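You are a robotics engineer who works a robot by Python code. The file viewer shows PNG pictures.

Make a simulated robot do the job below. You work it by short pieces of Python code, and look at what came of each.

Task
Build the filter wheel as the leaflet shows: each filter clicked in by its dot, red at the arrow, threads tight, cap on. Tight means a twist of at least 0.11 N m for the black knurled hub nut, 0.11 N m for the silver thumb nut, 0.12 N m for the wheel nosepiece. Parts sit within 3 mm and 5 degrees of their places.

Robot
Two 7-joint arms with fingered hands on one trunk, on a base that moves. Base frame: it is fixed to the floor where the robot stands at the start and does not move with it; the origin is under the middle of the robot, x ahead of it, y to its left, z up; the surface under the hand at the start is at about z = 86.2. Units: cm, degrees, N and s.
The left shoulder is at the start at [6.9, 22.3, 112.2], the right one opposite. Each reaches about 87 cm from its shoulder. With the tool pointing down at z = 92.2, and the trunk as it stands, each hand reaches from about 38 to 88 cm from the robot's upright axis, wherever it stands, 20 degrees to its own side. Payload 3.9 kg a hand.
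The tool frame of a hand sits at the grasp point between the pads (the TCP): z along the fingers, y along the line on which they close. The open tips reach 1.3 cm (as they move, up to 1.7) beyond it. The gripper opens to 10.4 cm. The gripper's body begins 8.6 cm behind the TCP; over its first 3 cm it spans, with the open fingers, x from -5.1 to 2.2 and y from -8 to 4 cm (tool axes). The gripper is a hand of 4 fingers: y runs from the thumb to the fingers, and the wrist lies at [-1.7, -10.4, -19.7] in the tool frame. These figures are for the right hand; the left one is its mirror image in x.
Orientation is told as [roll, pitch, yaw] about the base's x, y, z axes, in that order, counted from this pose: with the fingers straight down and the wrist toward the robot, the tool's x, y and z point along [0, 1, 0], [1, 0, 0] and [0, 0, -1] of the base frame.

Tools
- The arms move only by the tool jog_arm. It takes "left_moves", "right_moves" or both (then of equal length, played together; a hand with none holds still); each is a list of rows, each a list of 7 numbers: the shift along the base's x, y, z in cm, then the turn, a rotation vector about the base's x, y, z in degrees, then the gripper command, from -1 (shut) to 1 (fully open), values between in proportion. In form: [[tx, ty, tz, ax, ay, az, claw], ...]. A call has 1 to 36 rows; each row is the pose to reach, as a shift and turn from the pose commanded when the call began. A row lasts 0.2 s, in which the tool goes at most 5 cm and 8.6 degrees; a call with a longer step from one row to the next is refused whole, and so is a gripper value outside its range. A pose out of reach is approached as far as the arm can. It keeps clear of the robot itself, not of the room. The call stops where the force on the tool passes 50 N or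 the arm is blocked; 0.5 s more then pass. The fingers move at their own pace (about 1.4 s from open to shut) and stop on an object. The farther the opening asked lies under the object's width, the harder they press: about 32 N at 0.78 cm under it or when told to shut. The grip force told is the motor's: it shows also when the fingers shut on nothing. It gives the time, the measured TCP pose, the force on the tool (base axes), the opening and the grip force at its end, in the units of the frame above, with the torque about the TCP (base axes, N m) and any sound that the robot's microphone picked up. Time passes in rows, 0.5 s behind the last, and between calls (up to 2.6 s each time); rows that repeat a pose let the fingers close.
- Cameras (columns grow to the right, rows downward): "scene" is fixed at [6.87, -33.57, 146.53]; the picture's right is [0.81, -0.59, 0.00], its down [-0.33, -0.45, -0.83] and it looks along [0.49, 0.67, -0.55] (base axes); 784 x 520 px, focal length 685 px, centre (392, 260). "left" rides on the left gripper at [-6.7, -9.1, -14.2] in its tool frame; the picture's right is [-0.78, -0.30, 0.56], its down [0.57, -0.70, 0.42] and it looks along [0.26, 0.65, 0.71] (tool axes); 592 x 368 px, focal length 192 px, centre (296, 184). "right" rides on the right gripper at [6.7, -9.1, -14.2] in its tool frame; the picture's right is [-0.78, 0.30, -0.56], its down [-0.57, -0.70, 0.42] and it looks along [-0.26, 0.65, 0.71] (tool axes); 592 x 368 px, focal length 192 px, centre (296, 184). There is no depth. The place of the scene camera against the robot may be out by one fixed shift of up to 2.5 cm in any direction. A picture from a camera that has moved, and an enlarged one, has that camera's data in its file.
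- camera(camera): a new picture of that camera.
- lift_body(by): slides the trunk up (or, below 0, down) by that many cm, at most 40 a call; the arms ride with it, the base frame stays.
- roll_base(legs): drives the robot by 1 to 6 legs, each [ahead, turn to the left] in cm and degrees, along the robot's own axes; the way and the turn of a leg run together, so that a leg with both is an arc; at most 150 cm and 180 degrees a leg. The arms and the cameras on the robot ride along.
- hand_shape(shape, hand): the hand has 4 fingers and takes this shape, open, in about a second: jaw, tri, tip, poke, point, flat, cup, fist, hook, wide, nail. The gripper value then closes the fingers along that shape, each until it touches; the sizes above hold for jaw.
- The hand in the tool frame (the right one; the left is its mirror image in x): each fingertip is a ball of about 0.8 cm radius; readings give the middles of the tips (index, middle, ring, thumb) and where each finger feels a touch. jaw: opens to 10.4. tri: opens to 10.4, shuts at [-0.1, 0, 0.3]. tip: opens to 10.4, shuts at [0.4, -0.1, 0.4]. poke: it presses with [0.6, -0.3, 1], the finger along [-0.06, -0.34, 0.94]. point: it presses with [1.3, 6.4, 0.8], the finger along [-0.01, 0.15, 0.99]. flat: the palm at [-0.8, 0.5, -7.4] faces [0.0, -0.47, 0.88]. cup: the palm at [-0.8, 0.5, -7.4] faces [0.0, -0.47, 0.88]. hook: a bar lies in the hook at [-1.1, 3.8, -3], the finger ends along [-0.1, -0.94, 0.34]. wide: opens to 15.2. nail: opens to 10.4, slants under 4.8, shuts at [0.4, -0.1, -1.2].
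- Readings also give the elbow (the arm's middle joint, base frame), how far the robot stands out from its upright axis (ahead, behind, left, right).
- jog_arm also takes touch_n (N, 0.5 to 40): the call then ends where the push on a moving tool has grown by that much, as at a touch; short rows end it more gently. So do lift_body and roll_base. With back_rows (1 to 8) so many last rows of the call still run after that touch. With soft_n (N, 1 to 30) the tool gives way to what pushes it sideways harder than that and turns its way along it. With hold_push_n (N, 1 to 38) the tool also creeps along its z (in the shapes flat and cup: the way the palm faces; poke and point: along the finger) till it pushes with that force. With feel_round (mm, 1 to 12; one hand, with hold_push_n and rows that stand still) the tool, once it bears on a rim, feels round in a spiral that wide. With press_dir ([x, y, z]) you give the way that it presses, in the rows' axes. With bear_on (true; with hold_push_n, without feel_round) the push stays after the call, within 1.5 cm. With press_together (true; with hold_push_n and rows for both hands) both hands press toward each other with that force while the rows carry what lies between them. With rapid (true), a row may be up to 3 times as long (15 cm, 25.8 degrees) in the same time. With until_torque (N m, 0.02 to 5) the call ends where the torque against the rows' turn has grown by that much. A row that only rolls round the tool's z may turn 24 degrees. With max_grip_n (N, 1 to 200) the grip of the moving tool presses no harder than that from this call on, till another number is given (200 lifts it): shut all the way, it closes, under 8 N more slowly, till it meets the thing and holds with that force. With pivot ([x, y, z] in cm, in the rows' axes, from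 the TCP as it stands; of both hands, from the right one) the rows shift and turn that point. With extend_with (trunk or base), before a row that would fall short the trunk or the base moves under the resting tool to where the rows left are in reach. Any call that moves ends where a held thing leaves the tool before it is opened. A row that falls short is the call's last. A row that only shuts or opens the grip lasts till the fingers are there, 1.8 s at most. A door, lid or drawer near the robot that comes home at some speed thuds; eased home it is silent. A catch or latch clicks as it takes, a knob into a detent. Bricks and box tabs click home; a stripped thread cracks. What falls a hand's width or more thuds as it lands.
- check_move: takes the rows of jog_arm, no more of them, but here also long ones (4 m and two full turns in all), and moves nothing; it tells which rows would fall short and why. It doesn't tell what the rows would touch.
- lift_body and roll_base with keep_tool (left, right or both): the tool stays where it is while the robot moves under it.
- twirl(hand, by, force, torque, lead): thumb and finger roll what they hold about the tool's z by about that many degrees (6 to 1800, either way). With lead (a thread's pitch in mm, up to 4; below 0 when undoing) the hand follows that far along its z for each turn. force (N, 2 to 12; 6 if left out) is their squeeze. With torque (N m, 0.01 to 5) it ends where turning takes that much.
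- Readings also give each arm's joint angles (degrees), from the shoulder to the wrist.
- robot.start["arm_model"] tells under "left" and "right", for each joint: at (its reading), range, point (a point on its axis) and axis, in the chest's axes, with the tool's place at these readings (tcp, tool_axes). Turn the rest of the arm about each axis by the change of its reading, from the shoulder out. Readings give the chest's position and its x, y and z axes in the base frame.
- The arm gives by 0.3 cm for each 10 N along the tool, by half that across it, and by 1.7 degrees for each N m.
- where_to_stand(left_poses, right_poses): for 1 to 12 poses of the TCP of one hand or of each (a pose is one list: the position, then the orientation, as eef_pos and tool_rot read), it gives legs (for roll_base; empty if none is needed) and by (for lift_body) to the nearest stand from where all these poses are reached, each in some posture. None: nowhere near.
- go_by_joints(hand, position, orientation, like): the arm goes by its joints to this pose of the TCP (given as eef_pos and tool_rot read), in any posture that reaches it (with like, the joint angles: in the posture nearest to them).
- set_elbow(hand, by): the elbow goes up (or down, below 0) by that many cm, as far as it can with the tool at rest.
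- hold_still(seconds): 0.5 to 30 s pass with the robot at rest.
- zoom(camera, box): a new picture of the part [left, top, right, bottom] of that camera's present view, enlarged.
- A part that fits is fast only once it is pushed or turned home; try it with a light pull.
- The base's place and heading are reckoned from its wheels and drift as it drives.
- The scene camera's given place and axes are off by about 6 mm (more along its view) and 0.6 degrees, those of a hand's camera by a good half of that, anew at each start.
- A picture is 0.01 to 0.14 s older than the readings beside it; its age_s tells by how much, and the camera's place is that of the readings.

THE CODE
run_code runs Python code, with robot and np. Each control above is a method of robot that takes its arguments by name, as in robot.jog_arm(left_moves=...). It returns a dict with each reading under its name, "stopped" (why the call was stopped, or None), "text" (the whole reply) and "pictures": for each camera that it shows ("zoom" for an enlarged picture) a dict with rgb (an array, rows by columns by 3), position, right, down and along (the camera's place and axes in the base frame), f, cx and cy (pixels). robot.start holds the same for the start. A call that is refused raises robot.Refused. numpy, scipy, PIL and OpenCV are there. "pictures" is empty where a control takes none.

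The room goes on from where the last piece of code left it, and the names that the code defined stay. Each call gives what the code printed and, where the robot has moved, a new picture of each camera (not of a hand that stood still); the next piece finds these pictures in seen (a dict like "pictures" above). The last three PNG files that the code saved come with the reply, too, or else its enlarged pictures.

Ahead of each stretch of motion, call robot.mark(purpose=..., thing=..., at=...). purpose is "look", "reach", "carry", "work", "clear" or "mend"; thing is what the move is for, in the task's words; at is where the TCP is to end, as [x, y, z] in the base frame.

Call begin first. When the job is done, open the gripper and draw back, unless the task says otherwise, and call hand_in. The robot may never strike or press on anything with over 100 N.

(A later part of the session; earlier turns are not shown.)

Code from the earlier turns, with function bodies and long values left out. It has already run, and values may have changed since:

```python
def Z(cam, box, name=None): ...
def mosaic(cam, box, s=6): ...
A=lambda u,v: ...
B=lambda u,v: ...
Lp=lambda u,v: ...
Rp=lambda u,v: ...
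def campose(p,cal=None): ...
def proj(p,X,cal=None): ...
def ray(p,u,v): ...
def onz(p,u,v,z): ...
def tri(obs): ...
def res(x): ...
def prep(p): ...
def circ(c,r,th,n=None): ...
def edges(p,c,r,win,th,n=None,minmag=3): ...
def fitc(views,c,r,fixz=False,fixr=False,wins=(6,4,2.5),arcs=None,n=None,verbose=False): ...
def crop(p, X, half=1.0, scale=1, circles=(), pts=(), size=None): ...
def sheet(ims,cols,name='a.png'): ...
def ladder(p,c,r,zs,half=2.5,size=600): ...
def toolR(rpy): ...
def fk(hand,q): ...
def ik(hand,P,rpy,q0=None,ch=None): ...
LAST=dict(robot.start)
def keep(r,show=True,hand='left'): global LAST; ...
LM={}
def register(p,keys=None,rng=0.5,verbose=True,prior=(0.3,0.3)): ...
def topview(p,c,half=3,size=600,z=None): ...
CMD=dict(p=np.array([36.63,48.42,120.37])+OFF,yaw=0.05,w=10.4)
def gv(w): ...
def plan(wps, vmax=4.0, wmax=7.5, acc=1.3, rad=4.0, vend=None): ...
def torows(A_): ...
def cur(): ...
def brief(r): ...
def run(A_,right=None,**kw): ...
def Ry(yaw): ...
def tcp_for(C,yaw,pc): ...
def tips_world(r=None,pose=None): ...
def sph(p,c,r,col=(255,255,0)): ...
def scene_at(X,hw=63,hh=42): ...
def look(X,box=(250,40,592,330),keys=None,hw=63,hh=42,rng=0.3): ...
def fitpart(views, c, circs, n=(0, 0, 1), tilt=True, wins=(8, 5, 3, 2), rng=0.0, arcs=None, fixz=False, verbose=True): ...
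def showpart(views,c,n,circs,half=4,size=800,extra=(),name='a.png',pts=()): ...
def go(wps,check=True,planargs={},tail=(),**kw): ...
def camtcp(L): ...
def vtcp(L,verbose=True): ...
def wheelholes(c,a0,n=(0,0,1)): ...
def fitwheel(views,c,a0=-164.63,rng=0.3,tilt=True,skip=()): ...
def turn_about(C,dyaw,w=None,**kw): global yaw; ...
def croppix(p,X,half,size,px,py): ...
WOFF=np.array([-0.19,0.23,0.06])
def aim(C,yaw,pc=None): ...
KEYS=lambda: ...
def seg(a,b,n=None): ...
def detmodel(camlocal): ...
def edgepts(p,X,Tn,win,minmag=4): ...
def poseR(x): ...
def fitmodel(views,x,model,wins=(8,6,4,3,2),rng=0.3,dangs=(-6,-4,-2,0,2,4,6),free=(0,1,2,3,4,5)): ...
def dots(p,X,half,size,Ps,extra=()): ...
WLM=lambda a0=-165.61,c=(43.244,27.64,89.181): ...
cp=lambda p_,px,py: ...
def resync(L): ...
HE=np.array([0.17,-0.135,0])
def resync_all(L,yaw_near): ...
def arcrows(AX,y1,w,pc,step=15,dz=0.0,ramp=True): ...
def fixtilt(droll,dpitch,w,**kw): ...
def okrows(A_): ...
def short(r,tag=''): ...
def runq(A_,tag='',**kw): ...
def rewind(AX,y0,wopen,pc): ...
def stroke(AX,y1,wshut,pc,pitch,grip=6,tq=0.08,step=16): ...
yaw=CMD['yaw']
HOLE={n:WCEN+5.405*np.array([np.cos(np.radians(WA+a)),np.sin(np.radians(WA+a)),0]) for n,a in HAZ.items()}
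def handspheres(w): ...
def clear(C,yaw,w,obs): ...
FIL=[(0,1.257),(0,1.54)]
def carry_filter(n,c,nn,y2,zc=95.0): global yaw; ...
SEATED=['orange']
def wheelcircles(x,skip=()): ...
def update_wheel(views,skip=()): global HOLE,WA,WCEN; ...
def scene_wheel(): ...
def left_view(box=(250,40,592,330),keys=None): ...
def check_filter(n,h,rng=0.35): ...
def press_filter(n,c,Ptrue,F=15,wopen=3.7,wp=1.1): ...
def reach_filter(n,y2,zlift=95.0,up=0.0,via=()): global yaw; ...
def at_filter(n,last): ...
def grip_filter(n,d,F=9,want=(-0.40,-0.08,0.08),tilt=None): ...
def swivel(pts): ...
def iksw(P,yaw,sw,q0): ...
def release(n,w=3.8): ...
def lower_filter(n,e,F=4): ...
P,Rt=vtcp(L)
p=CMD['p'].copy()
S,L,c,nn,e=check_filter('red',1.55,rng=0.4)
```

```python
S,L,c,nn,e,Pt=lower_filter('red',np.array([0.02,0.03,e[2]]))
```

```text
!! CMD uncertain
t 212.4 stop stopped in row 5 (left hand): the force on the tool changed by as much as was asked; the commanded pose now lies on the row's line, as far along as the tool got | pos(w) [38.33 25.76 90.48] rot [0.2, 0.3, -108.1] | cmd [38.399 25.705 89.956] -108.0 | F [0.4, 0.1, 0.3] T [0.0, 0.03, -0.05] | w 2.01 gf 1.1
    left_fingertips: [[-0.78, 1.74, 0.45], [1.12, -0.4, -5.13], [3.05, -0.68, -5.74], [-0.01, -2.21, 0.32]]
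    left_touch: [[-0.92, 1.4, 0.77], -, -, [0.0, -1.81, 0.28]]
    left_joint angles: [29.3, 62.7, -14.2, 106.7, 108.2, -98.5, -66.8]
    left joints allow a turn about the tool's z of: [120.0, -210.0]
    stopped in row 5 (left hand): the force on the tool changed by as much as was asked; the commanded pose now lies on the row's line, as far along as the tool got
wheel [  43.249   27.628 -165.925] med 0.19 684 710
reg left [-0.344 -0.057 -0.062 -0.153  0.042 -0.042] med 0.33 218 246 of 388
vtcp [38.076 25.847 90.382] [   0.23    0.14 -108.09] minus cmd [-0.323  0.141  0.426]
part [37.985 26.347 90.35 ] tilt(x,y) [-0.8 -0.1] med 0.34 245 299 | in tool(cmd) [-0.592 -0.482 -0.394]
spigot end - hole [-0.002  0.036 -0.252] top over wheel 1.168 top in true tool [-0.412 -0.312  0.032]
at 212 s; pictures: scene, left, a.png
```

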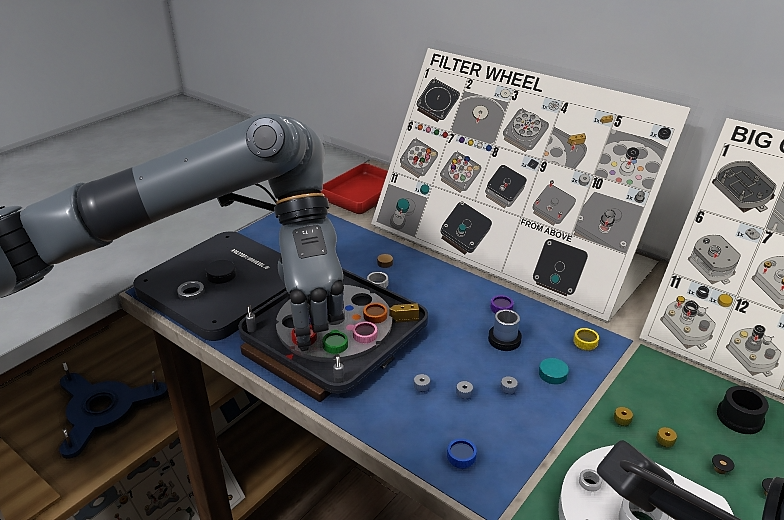

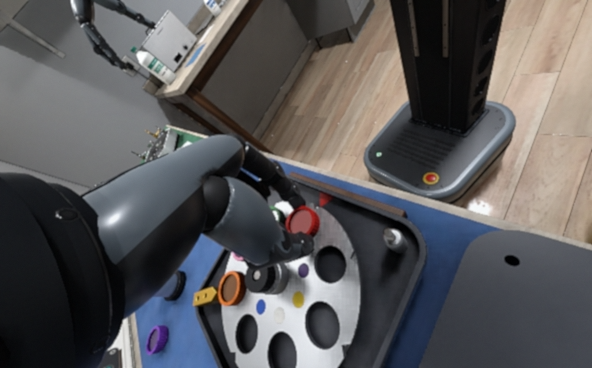

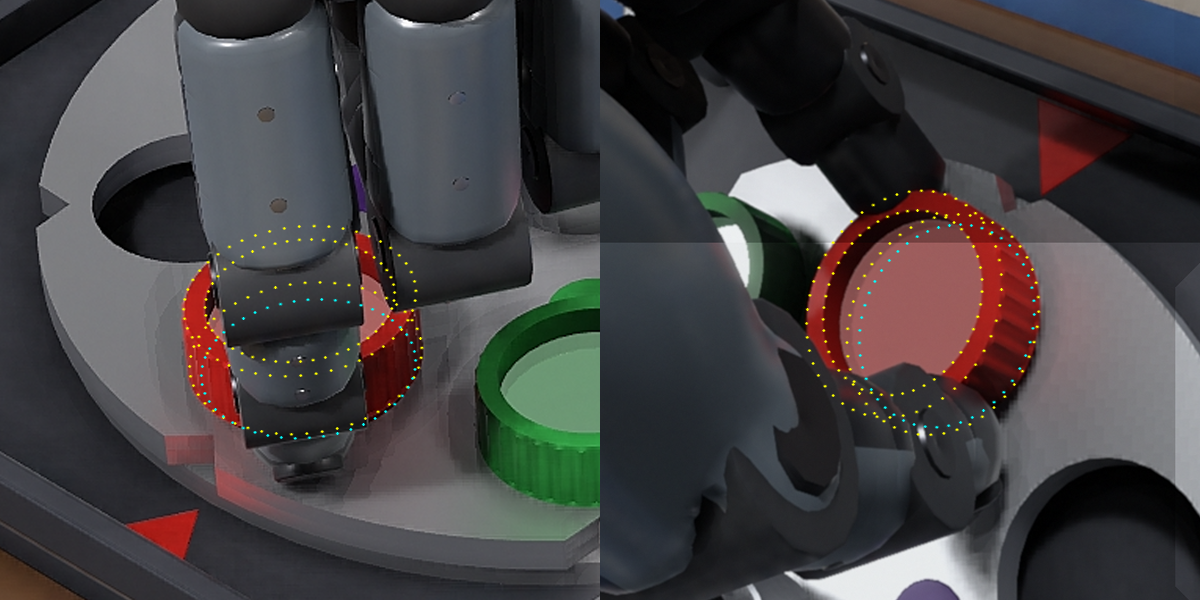

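```python
def press_filter(n,c,Ptrue,F=9,wopen=3.6,wp=1.2):
    y=CMD['yaw']; p=CMD['p'].copy()
    robot.mark(purpose='work',thing=n+' filter',at=[float(p[0]),float(p[1]),91.2])
    T=p+(np.array([c[0],c[1],c[2]+0.8+0.25])-Ry(y)@np.array([-0.41,-0.10,0.39])-Ptrue)
    runq([[*p,y,wopen],[p[0],p[1],p[2]+0.7,y,wopen],[*T,y,(wopen+wp)/2],[*T,y,wp]],'over')
    r=run([[T[0],T[1],T[2]-dz,y,wp] for dz in np.arange(0.2,1.5,0.2)],touch_n=F)
    if r['stopped']: CMD['p'][2]=r['left_eef_pos'][2]-0.06-0.03*r['left_ft_force'][2]
    if 'snap' in r['text']: SEATED.append(n)
    return r
r=press_filter('red',c,Pt); print(SEATED)
```

```text
over t 215.9 | stop None | rot [0.2, 0.3, -108.1] F [0.1, -0.1, -0.6] T [0.0, 0.01, -0.02] w 0.94 gf 0.1 q [30.5, 63.3, -13.2, 106.5, 109.6, -99.8, -65.9] []
!! CMD uncertain
t 217.8 stop stopped in row 7 (left hand): the force on the tool changed by as much as was asked; the commanded pose now lies on the row's line, as far along as the tool got | pos(w) [38.42 25.97 91.41] rot [0.2, 0.3, -108.1] | cmd [38.464 25.908 90.329] -108.0 | F [0.4, 2.3, 3.0] T [0.01, 0.03, -0.03] | w 1.33 gf 0.1
    left_fingertips: [[-0.75, 1.24, 0.42], [1.11, -0.35, -4.53], [2.96, -0.67, -5.42], [0.06, -1.5, 0.27]]
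    left_touch: [[-1.16, 1.27, 1.3], -, -, -]
    left_joint angles: [30.0, 62.9, -13.5, 106.5, 109.0, -99.4, -66.2]
    left joints allow a turn about the tool's z of: [120.0, -210.0]
    heard: snap
    stopped in row 7 (left hand): the force on the tool changed by as much as was asked; the commanded pose now lies on the row's line, as far along as the tool got
['orange', 'pink', 'green', 'red']
at 218 s; pictures: scene, left
```

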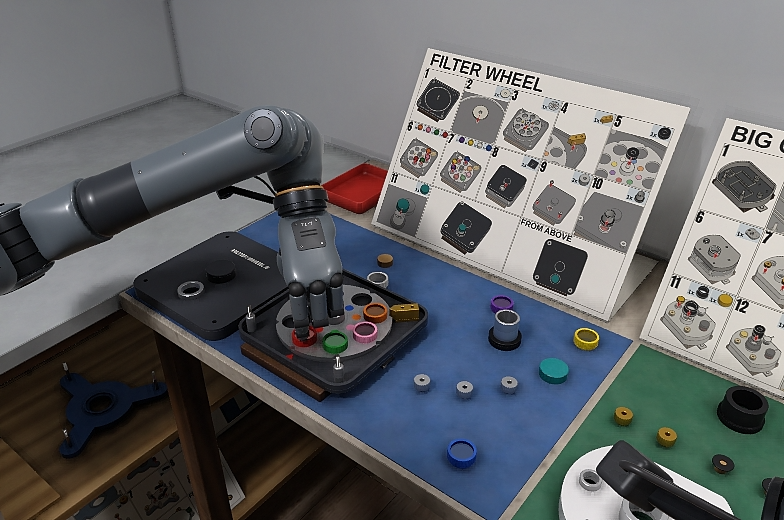

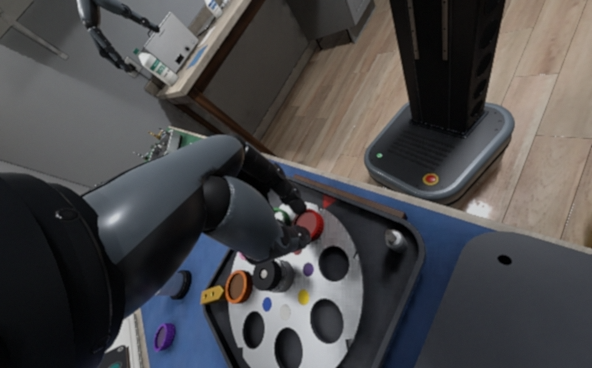

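```python
r=reach_filter('purple',-62,95.3,up=0.0); print(LAST['left_elbow'])
d=at_filter('purple','red')
```

```text
t 221.0 stop None | pos(w) [65.53 18.45 87.65] rot [0.0, 0.5, -62.2] | cmd [65.663 18.376 87.692] -62.0 | F [-0.1, -0.4, -0.1] T [0.03, -0.03, -0.01] | w 4.08 gf 0.0
    left_fingertips: [[-0.88, 2.68, 0.39], [1.11, -0.35, -4.53], [2.96, -0.67, -5.42], [0.02, -2.92, 0.26]]
    left_joint angles: [72.5, 27.2, -32.9, 32.0, 81.0, -74.1, -54.7]
    left joints allow a turn about the tool's z of: [0.0, -130.0]
[27.36, 27.36, 108.36]
wheel [  43.248   27.627 -165.962] med 0.19 1050 1061
reg left [-0.231 -0.165  0.015 -0.098  0.002 -0.082] med 0.2 458 472 of 475
vtcp [65.448 18.478 87.668] [  0.1    0.43 -62.33] minus cmd [-0.215  0.102 -0.023]
filter in true tool [-0.499 -0.064 -0.023]
part [38.003 26.316 90.182] tilt(x,y) [ 0.1 -0.1] med 0.19 230 239 | in tool(cmd) [-20.695 -19.996  -2.49 ]
red off its hole if 1.0 high: [-0.002  0.     1.   ]
at 221 s; pictures: scene, left, a.png
```

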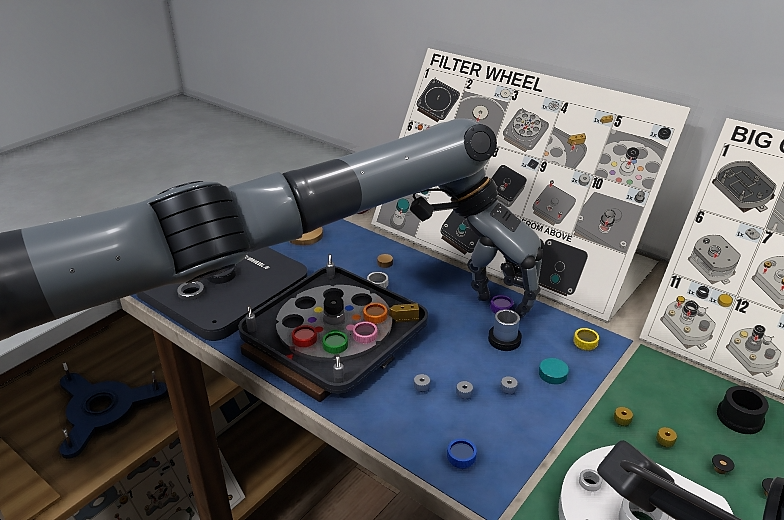

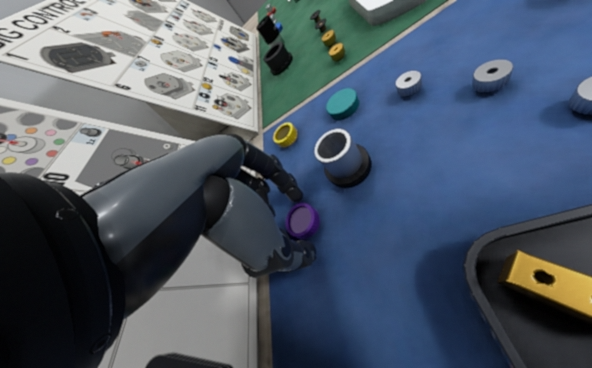

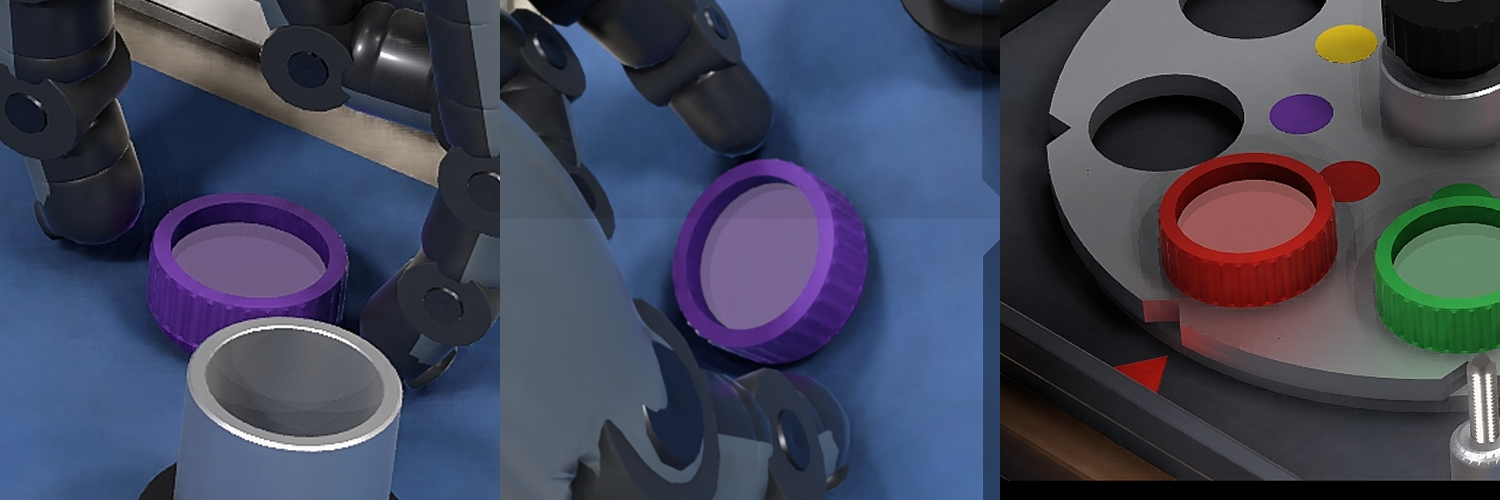

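```python
def carry_filter(n,c,nn,y2,zc=95.0,via=()):
    global yaw
    b=c-1.42*nn; pcb=Ry(CMD['yaw']).T@(b-CMD['p']-WOFF); T=aim(HOLE[n]+[0,0,0.33],y2,pcb); p=CMD['p'].copy()
    robot.mark(purpose='carry',thing=n+' filter',at=[float(T[0]),float(T[1]),90.2])
    r=go([[p[0],p[1],zc,CMD['yaw'],2.0]]+[list(v)+[2.0] for v in via]+[[T[0],T[1],zc,y2,2.0],[*T,y2,2.0]],planargs=dict(vend=0.6,rad=3,acc=1.0,vmax=3.6,wmax=7.5)); yaw=y2
    if r['stopped']: raise RuntimeError('stopped')
    return check_filter(n,1.75,rng=0.44)
WANT=(-0.42,-0.10,0.03)
S,L,c,nn=grip_filter('purple',d,want=WANT,F=6,tilt=(-0.1,-0.35))
if nn[2]>np.cos(np.radians(4)): S,L,c,nn,e=carry_filter('purple',c,nn,-156,zc=95.3,via=[(53,24,95.5,-85)]); print(LAST['left_elbow'])
else: showpart([S,L],c,nn,FIL)
```

```text
grip t 222.4 | stop None | rot [-0.2, 0.2, -62.4] F [-0.7, 0.0, -0.4] T [0.0, 0.04, 0.02] w 3.04 gf 6.7 q [72.3, 27.2, -32.6, 32.3, 81.1, -74.1, -54.6] []
[[-0.66, 1.46, 0.4], None, None, [0.08, -1.49, 0.22]]
reg left [-0.342 -0.147 -0.164 -0.123 -0.1   -0.079] med 0.15 301 305 of 305
part [65.186 18.427 87.788] tilt(x,y) [0.1 0.1] med 0.42 399 452 | in tool(cmd) [-0.318 -0.305 -0.044]
vtcp [65.429 18.335 87.648] [ -0.06  -0.06 -62.3 ] minus cmd [-0.182  0.028 -0.097]
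top in true tool [-0.342 -0.059 -0.14 ]
t 226.9 stop None | pos(w) [38.79 30.1  90.75] rot [0.1, 0.1, -156.2] | cmd [38.899 29.932 90.888] -156.0 | F [0.0, 0.0, 0.0] T [0.01, 0.02, 0.02] | w 2.94 gf 6.2
    left_fingertips: [[-0.93, 2.02, 0.39], [1.08, -0.22, -5.68], [3.01, -0.57, -6.43], [0.05, -2.25, 0.31]]
    left_touch: [[-0.61, 1.47, 0.26], -, -, [-0.07, -1.62, 0.29]]
    left_joint angles: [64.0, 72.4, -58.9, 93.3, 122.7, -108.9, -116.7]
    left joints allow a turn about the tool's z of: [70.0, -260.0]
wheel [  43.25    27.627 -165.974] med 0.16 897 912
reg left [-0.369 -0.019  0.077 -0.002  0.221 -0.077] med 0.17 308 319 of 464
vtcp [38.453 30.331 90.766] [   0.04   -0.09 -156.35] minus cmd [-0.447  0.399 -0.123]
part [38.609 30.401 90.856] tilt(x,y) [-0.6 -2.9] med 0.35 267 315 | in tool(cmd) [-0.547  0.075  0.032]
spigot end - hole [0.007 0.064 0.256] top over wheel 1.674 top in true tool [-0.172 -0.036 -0.091]
[16.0, 45.13, 113.47]
at 227 s; pictures: scene, left, a.png
```

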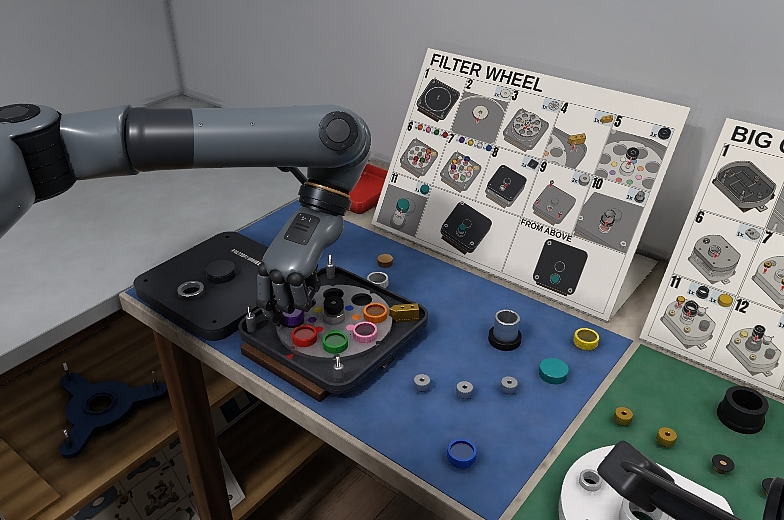

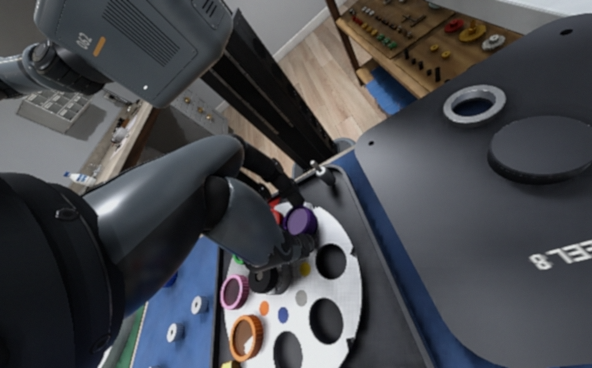

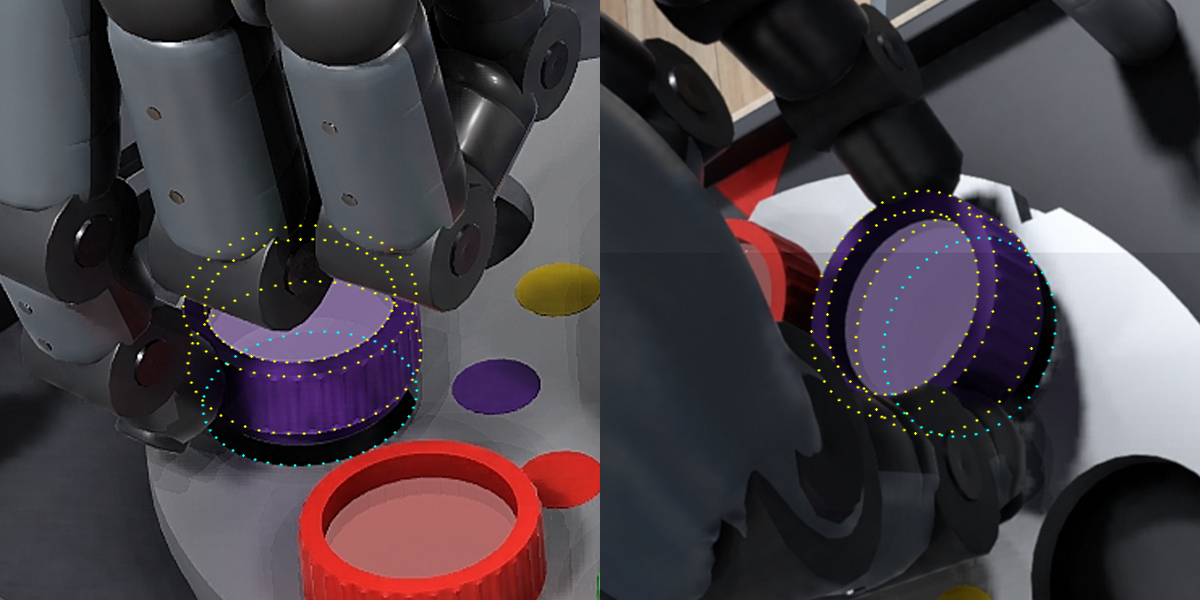

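```python
S,L,c,nn,e,Pt=lower_filter('purple',np.array([0.0,0.035,e[2]]),F=3)
if 'purple' not in SEATED and e[2]<-0.1 and np.hypot(e[0],e[1])<0.12:
    r=press_filter('purple',c,Pt); print(SEATED)
```

```text
!! CMD uncertain
t 228.6 stop stopped in row 5 (left hand): the force on the tool changed by as much as was asked; the commanded pose now lies on the row's line, as far along as the tool got | pos(w) [38.82 29.9  90.4 ] rot [0.1, 0.2, -156.2] | cmd [38.899 29.897 90.082] -156.0 | F [0.0, -0.2, 1.2] T [0.03, -0.02, 0.0] | w 2.95 gf 5.6
    left_fingertips: [[-0.93, 2.02, 0.39], [1.08, -0.22, -5.68], [3.01, -0.57, -6.43], [0.05, -2.25, 0.31]]
    left_touch: [[-0.56, 1.54, 0.3], -, -, [-0.05, -1.59, 0.26]]
    left_joint angles: [63.7, 72.0, -58.9, 93.1, 122.2, -108.6, -116.8]
    left joints allow a turn about the tool's z of: [70.0, -260.0]
    stopped in row 5 (left hand): the force on the tool changed by as much as was asked; the commanded pose now lies on the row's line, as far along as the tool got
wheel [  43.264   27.625 -166.06 ] med 0.18 906 934
reg left [-0.29   0.102 -0.066  0.002  0.128 -0.094] med 0.2 287 303 of 447
vtcp [38.52  30.304 90.324] [   0.06   -0.02 -156.34] minus cmd [-0.38   0.407  0.242]
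part [38.649 30.387 90.446] tilt(x,y) [-1.1 -2.6] med 0.41 261 321 | in tool(cmd) [-0.549  0.029 -0.364]
spigot end - hole [ 0.042  0.038 -0.154] top over wheel 1.264 top in true tool [-0.193 -0.017 -0.122]
over t 231.1 | stop None | rot [0.2, 0.1, -156.2] F [-0.4, -0.5, -0.2] T [-0.02, -0.01, -0.01] w 0.96 gf 0.1 q [64.7, 72.2, -58.1, 93.2, 123.4, -109.9, -115.6] []
!! CMD uncertain
t 232.8 stop stopped in row 6 (left hand): the force on the tool changed by as much as was asked; the commanded pose now lies on the row's line, as far along as the tool got | pos(w) [38.88 29.84 91.38] rot [0.1, 0.1, -156.2] | cmd [38.913 29.666 90.426] -156.0 | F [-0.1, -0.4, 0.8] T [0.01, -0.03, 0.02] | w 1.22 gf 0.1
    left_fingertips: [[-0.76, 1.27, 0.37], [1.15, -0.31, -4.7], [3.02, -0.72, -5.39], [-0.11, -1.49, 0.3]]
    left_touch: [[-1.01, 1.38, 1.34], -, -, -]
    left_joint angles: [64.2, 72.0, -58.0, 93.0, 122.9, -109.7, -115.9]
    left joints allow a turn about the tool's z of: [70.0, -260.0]
    heard: snap
    stopped in row 6 (left hand): the force on the tool changed by as much as was asked; the commanded pose now lies on the row's line, as far along as the tool got
['orange', 'pink', 'green', 'red', 'purple']
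at 233 s; pictures: scene, left, a.png
```

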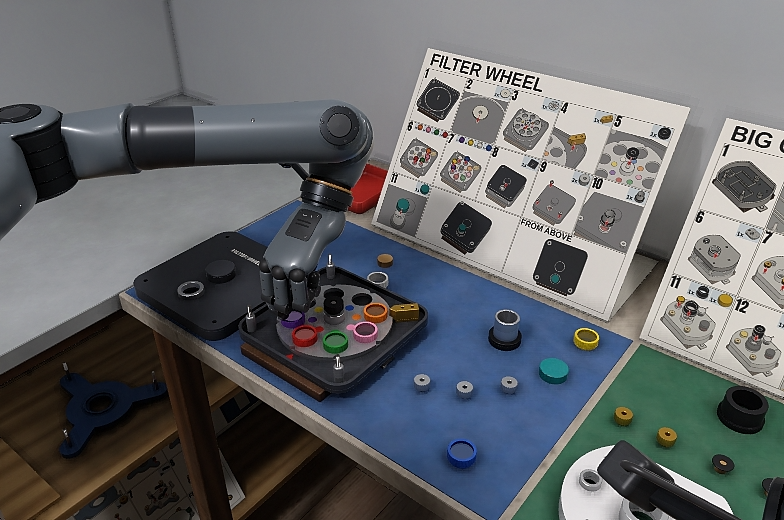

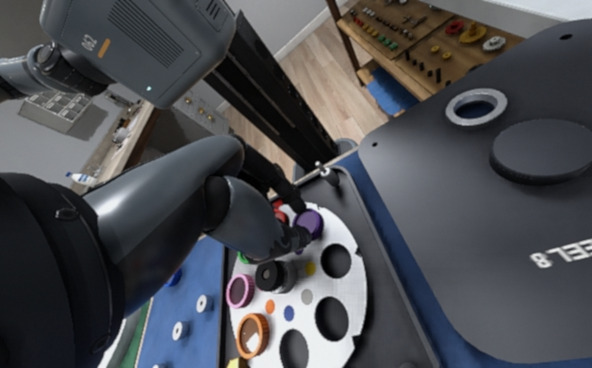

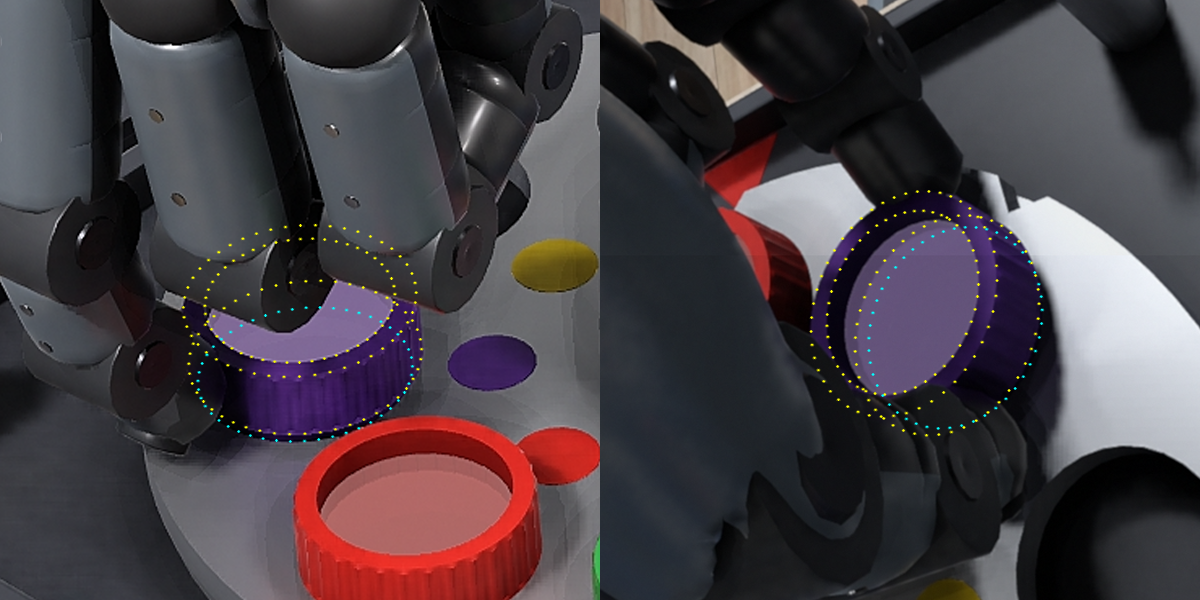

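```python
r=reach_filter('yellow',-35,95.5,via=[(52,20,96,-75,3.0)]); print(LAST['left_elbow'])
d=at_filter('yellow','purple')
```

```text
t 237.9 stop None | pos(w) [69.41  6.51 87.71] rot [0.1, 0.2, -35.6] | cmd [69.38   6.697 87.695] -35.0 | F [-0.4, 0.5, 0.3] T [-0.01, 0.0, 0.0] | w 3.92 gf 0.1
    left_fingertips: [[-0.99, 2.7, 0.44], [1.15, -0.31, -4.7], [3.02, -0.72, -5.39], [0.12, -2.8, 0.32]]
    left_joint angles: [82.1, 23.4, -73.4, 37.8, 92.4, -48.0, -7.9]
    left joints allow a turn about the tool's z of: [0.0, -70.0]
[27.88, 23.21, 111.07]
wheel [  43.289   27.62  -165.963] med 0.2 1123 1151
reg left [ 0.001 -0.156  0.046 -0.227  0.053 -0.111] med 0.13 165 172 of 184
vtcp [69.305  6.451 87.618] [ -0.01  -0.02 -35.53] minus cmd [-0.076 -0.246 -0.077]
filter in true tool [-0.26  -0.33  -0.077]
part [38.653 30.403 90.182] tilt(x,y) [-0.   0.2] med 0.21 228 238 | in tool(cmd) [  1.794 -38.768  -2.487]
purple off its hole if 1.0 high: [-0.002  0.002  1.   ]
at 238 s; pictures: scene, left, a.png
```

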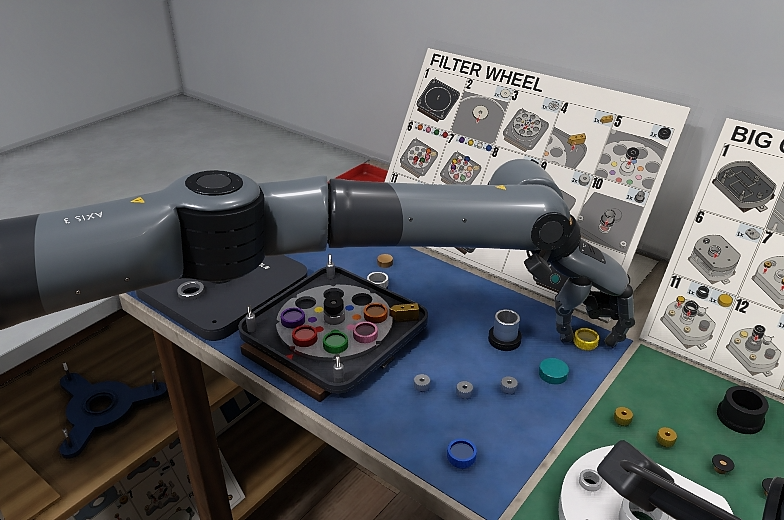

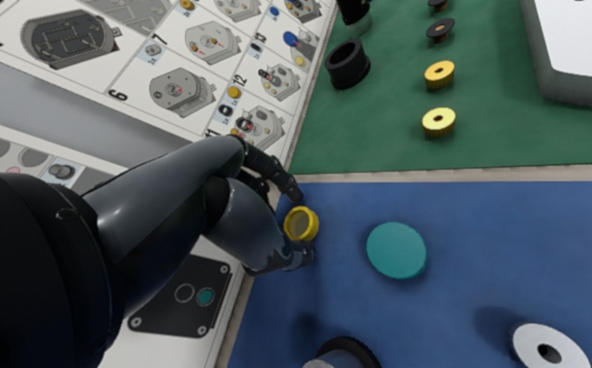

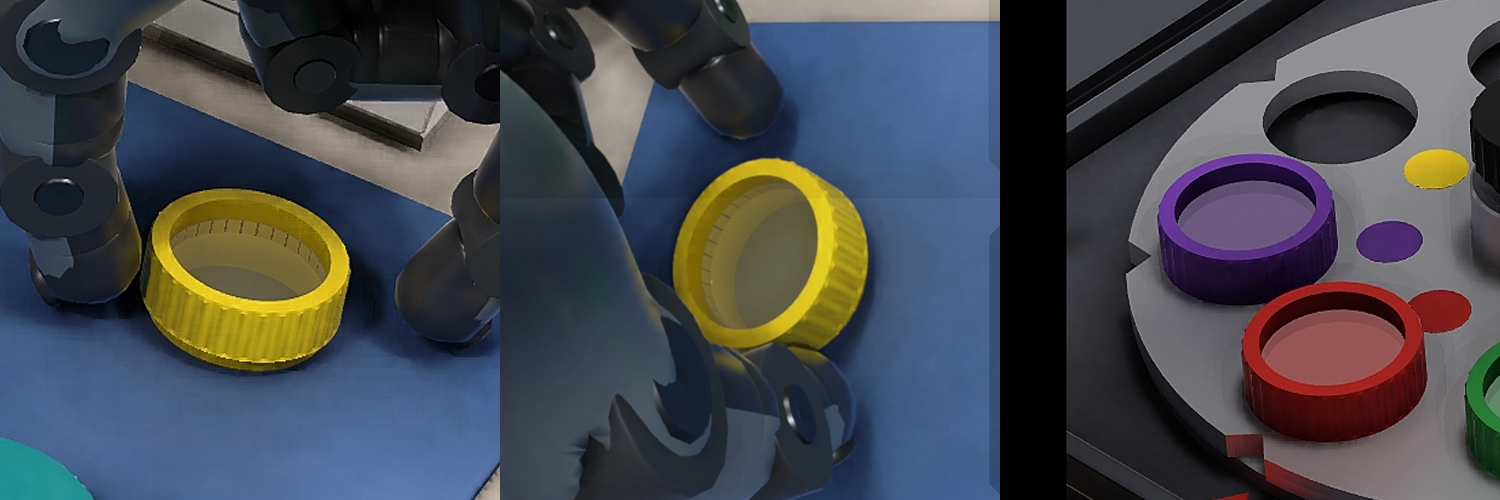

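```python
LM['cap']=[(np.array([61.072,5.164,87.499]),1.701)]; LM['nose']=[(np.array([60.752,13.437,90.275]),1.305)]; LM['knob']=[(np.array([35.995,46.921,89.594]),2.023)]
S,L,c,nn=grip_filter('yellow',d,want=(-0.42,-0.10,0.06),F=6)
if nn[2]>np.cos(np.radians(4)): S,L,c,nn,e=carry_filter('yellow',c,nn,-22,zc=95.5); print(LAST['left_elbow'])
else: showpart([S,L],c,nn,FIL)
```

```text
grip t 239.3 | stop None | rot [0.1, 0.2, -35.6] F [-0.4, -0.3, 0.0] T [0.01, 0.03, 0.02] w 2.55 gf 5.4 q [82.0, 24.5, -73.5, 39.3, 92.2, -48.2, -7.3] []
[[-0.66, 1.42, 0.45], None, None, [-0.16, -1.66, 0.25]]
reg left [-0.272 -0.239 -0.08  -0.538 -0.266 -0.013] med 0.12 124 124 of 127
part [68.877  6.764 87.691] tilt(x,y) [-0.8  0.4] med 0.33 379 442 | in tool(cmd) [-0.394 -0.221  0.14 ]
vtcp [69.187  6.79  87.903] [ -0.09  -0.45 -35.48] minus cmd [-0.096 -0.17   0.071]
top in true tool [-0.371 -0.104  0.21 ]
t 243.4 stop None | pos(w) [42.38 33.19 91.15] rot [0.2, 0.2, -22.3] | cmd [42.262 33.103 91.072] -22.0 | F [0.0, -0.4, -0.3] T [0.02, 0.02, -0.01] | w 2.44 gf 6.2
    left_fingertips: [[-0.83, 1.92, 0.36], [1.06, -0.21, -5.65], [3.03, -0.41, -6.45], [-0.17, -2.31, 0.32]]
    left_touch: [[-0.71, 1.37, 0.38], -, -, [-0.15, -1.7, 0.29]]
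    left_joint angles: [66.2, 107.6, -79.5, 127.9, 83.0, -33.7, 20.6]
    left joints allow a turn about the tool's z of: [190.0, -140.0]
wheel [  43.29    27.621 -165.97 ] med 0.17 1030 1049
reg left [-0.16  -0.278 -0.168 -0.041  0.062 -0.09 ] med 0.26 1165 1224 of 1407
vtcp [42.311 33.211 91.043] [  0.19   0.13 -22.31] minus cmd [ 0.048  0.108 -0.029]
part [41.949 33.066 90.875] tilt(x,y) [0.3 0. ] med 0.18 389 413 | in tool(cmd) [-0.152 -0.277  0.198]
spigot end - hole [-0.039  0.201  0.273] top over wheel 1.693 top in true tool [-0.443 -0.144  0.168]
[1.63, 49.48, 121.06]
at 243 s; pictures: scene, left, a.png
```

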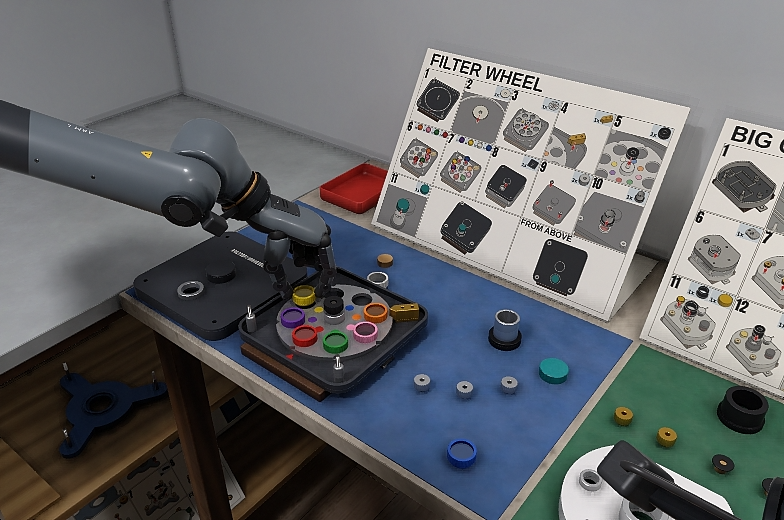

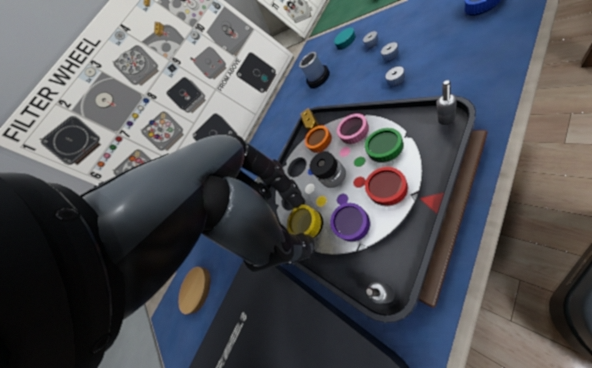

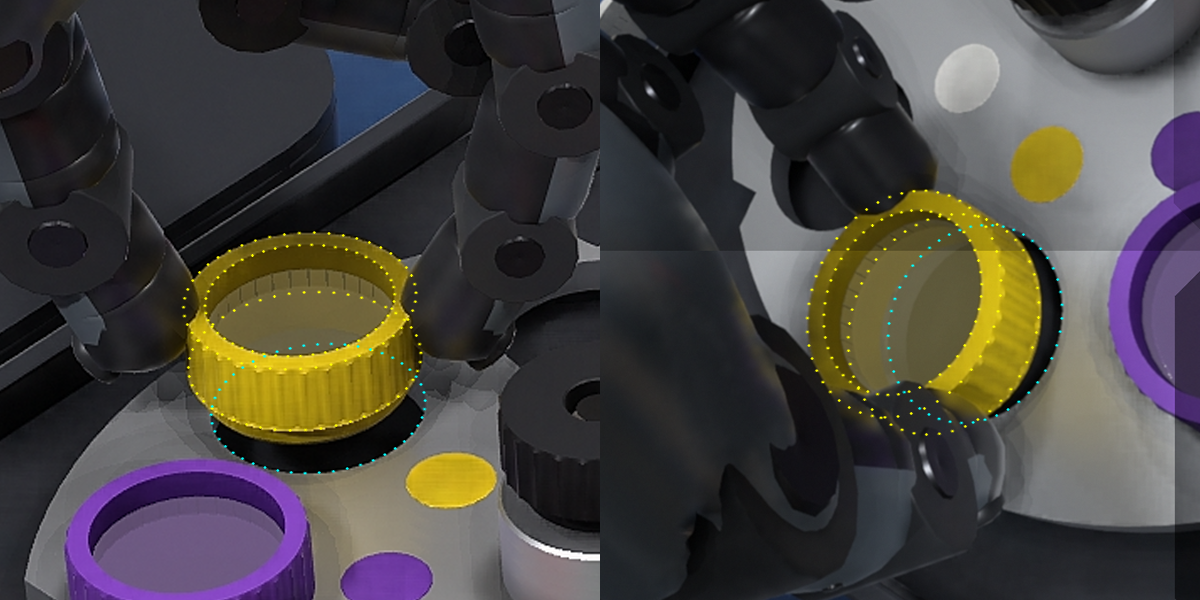

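```python
def align_lower(n,e,F=3.5):
    if np.hypot(e[0],e[1])>0.1:
        p=CMD['p']-[0.85*e[0],0.85*e[1],max(0,e[2]-0.16)]; runq([[*p,CMD['yaw'],2.0]],'align')
        S,L,c,nn,e=check_filter(n,1.58,rng=0.28)
        if np.hypot(e[0],e[1])>0.13: print('still off'); return S,L,c,nn,e,None
    S,L,c,nn,e,Pt=lower_filter(n,np.array([0.6*e[0],0.6*e[1],e[2]]),F=F)
    if n not in SEATED and e[2]<-0.1 and np.hypot(e[0],e[1])<0.12: press_filter(n,c,Pt); print('pressed')
    print(SEATED); return S,L,c,nn,e,Pt
S,L,c,nn,e,Pt=align_lower('yellow',e)
```

```text
align t 244.0 | stop None | rot [0.2, 0.2, -22.3] F [-0.4, 0.5, 0.2] T [0.03, 0.0, 0.03] w 2.44 gf 5.7 q [66.1, 107.6, -79.5, 128.1, 82.6, -33.6, 21.1] []
wheel [  43.29    27.621 -165.971] med 0.17 1030 1051
reg left [-0.071 -0.22  -0.084 -0.03  -0.09  -0.125] med 0.24 1156 1224 of 1405
vtcp [42.262 33.107 91.001] [  0.21   0.12 -22.3 ] minus cmd [-0.034  0.174  0.041]
part [41.908 32.963 90.817] tilt(x,y) [0.3 0.1] med 0.23 386 412 | in tool(cmd) [-0.117 -0.371  0.143]
spigot end - hole [-0.079  0.097  0.215] top over wheel 1.635 top in true tool [-0.438 -0.138  0.184]
t 245.3 stop None | pos(w) [42.31 33.09 90.39] rot [0.2, 0.2, -22.3] | cmd [42.343 32.875 90.195] -22.0 | F [0.0, -0.2, 2.5] T [-0.02, 0.03, -0.01] | w 2.36 gf 5.8
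    left_fingertips: [[-0.73, 1.91, 0.44], [1.06, -0.21, -5.65], [3.03, -0.41, -6.45], [-0.03, -2.28, 0.29]]
    left_touch: [[-0.68, 1.45, 0.48], -, -, [-0.2, -1.57, 0.33]]
    left_joint angles: [65.4, 107.1, -79.9, 128.0, 81.1, -32.9, 22.0]
    left joints allow a turn about the tool's z of: [190.0, -140.0]
wheel [  43.289   27.636 -165.674] med 0.2 1025 1046
reg left [-0.199 -0.156  0.015 -0.117 -0.035 -0.089] med 0.29 1090 1151 of 1322
vtcp [42.258 32.994 90.424] [  0.22   0.1  -22.28] minus cmd [-0.085  0.12   0.229]
part [41.929 32.867 90.269] tilt(x,y) [-0.  -0.1] med 0.15 395 423 | in tool(cmd) [-0.162 -0.38  -0.074]
spigot end - hole [-0.021 -0.003 -0.333] top over wheel 1.087 top in true tool [-0.414 -0.121  0.155]
over t 248.6 | stop None | rot [0.2, 0.2, -22.3] F [-0.4, 1.0, 0.7] T [-0.02, -0.02, -0.02] w 1.12 gf 0.1 q [66.3, 107.8, -78.8, 128.4, 83.3, -34.3, 20.9] []
!! CMD uncertain
t 250.3 stop stopped in row 6 (left hand): the force on the tool changed by as much as was asked; the commanded pose now lies on the row's line, as far along as the tool got | pos(w) [42.29 32.85 91.23] rot [0.2, -0.4, -22.3] | cmd [42.321 32.881 90.079] -22.0 | F [0.4, 0.1, 0.1] T [-0.02, 0.0, 0.02] | w 1.15 gf 0.0
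    left_fingertips: [[-0.89, 1.35, 0.46], [1.13, -0.32, -4.6], [2.95, -0.68, -5.44], [-0.01, -1.47, 0.28]]
    left_touch: [[-0.82, 1.32, 1.25], -, -, -]
    left_joint angles: [65.6, 107.7, -78.9, 128.4, 82.1, -33.2, 21.5]
    left joints allow a turn about the tool's z of: [190.0, -140.0]
    heard: snap
    stopped in row 6 (left hand): the force on the tool changed by as much as was asked; the commanded pose now lies on the row's line, as far along as the tool got
pressed
['orange', 'pink', 'green', 'red', 'purple', 'yellow']
at 250 s; pictures: scene, left, a.png
```

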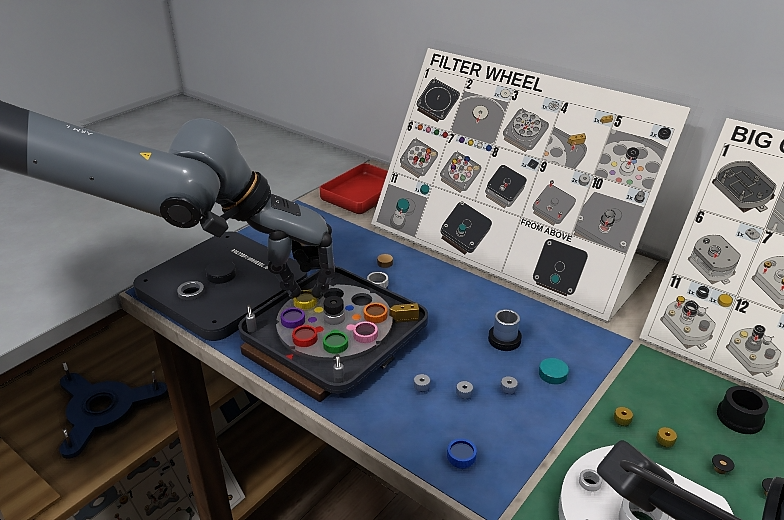

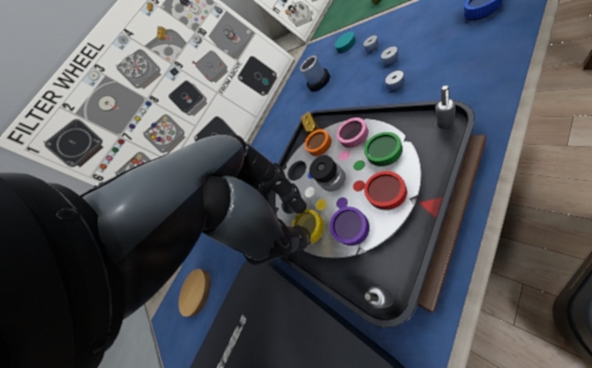

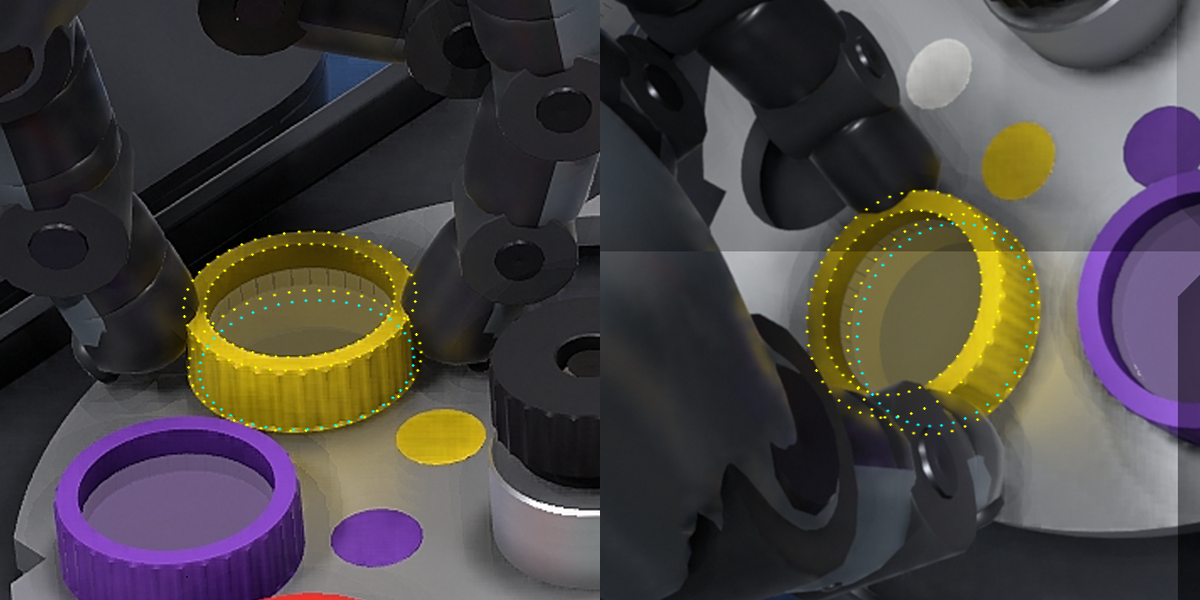

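```python
r=reach_filter('white',-69,95.5); print(LAST['left_elbow'])
d=at_filter('white','yellow')
```

```text
t 253.4 stop None | pos(w) [55.09 33.46 87.69] rot [-0.1, 0.0, -69.0] | cmd [55.029 33.368 87.69 ] -69.0 | F [0.1, 0.5, -0.6] T [0.01, -0.02, 0.0] | w 3.87 gf 0.0
    left_fingertips: [[-0.83, 2.66, 0.43], [1.13, -0.32, -4.6], [2.95, -0.68, -5.44], [-0.05, -2.95, 0.34]]
    left_joint angles: [68.3, 68.0, -67.5, 67.1, 125.2, -66.7, -64.3]
    left joints allow a turn about the tool's z of: [30.0, -210.0]
[18.18, 43.75, 113.11]
wheel [  43.288   27.628 -165.645] med 0.14 1234 1245
reg left [-0.237 -0.166 -0.142 -0.026  0.055 -0.096] med 0.3 1384 1502 of 1513
vtcp [54.861 33.414 87.648] [ -0.08  -0.13 -69.02] minus cmd [-0.168  0.046 -0.042]
filter in true tool [-0.534 -0.144 -0.042]
part [41.948 32.866 90.182] tilt(x,y) [0.1 0.1] med 0.1 240 240 | in tool(cmd) [-12.392  -4.22   -2.492]
yellow off its hole if 1.0 high: [-0.     0.002  1.   ]
at 253 s; pictures: scene, left, a.png
```

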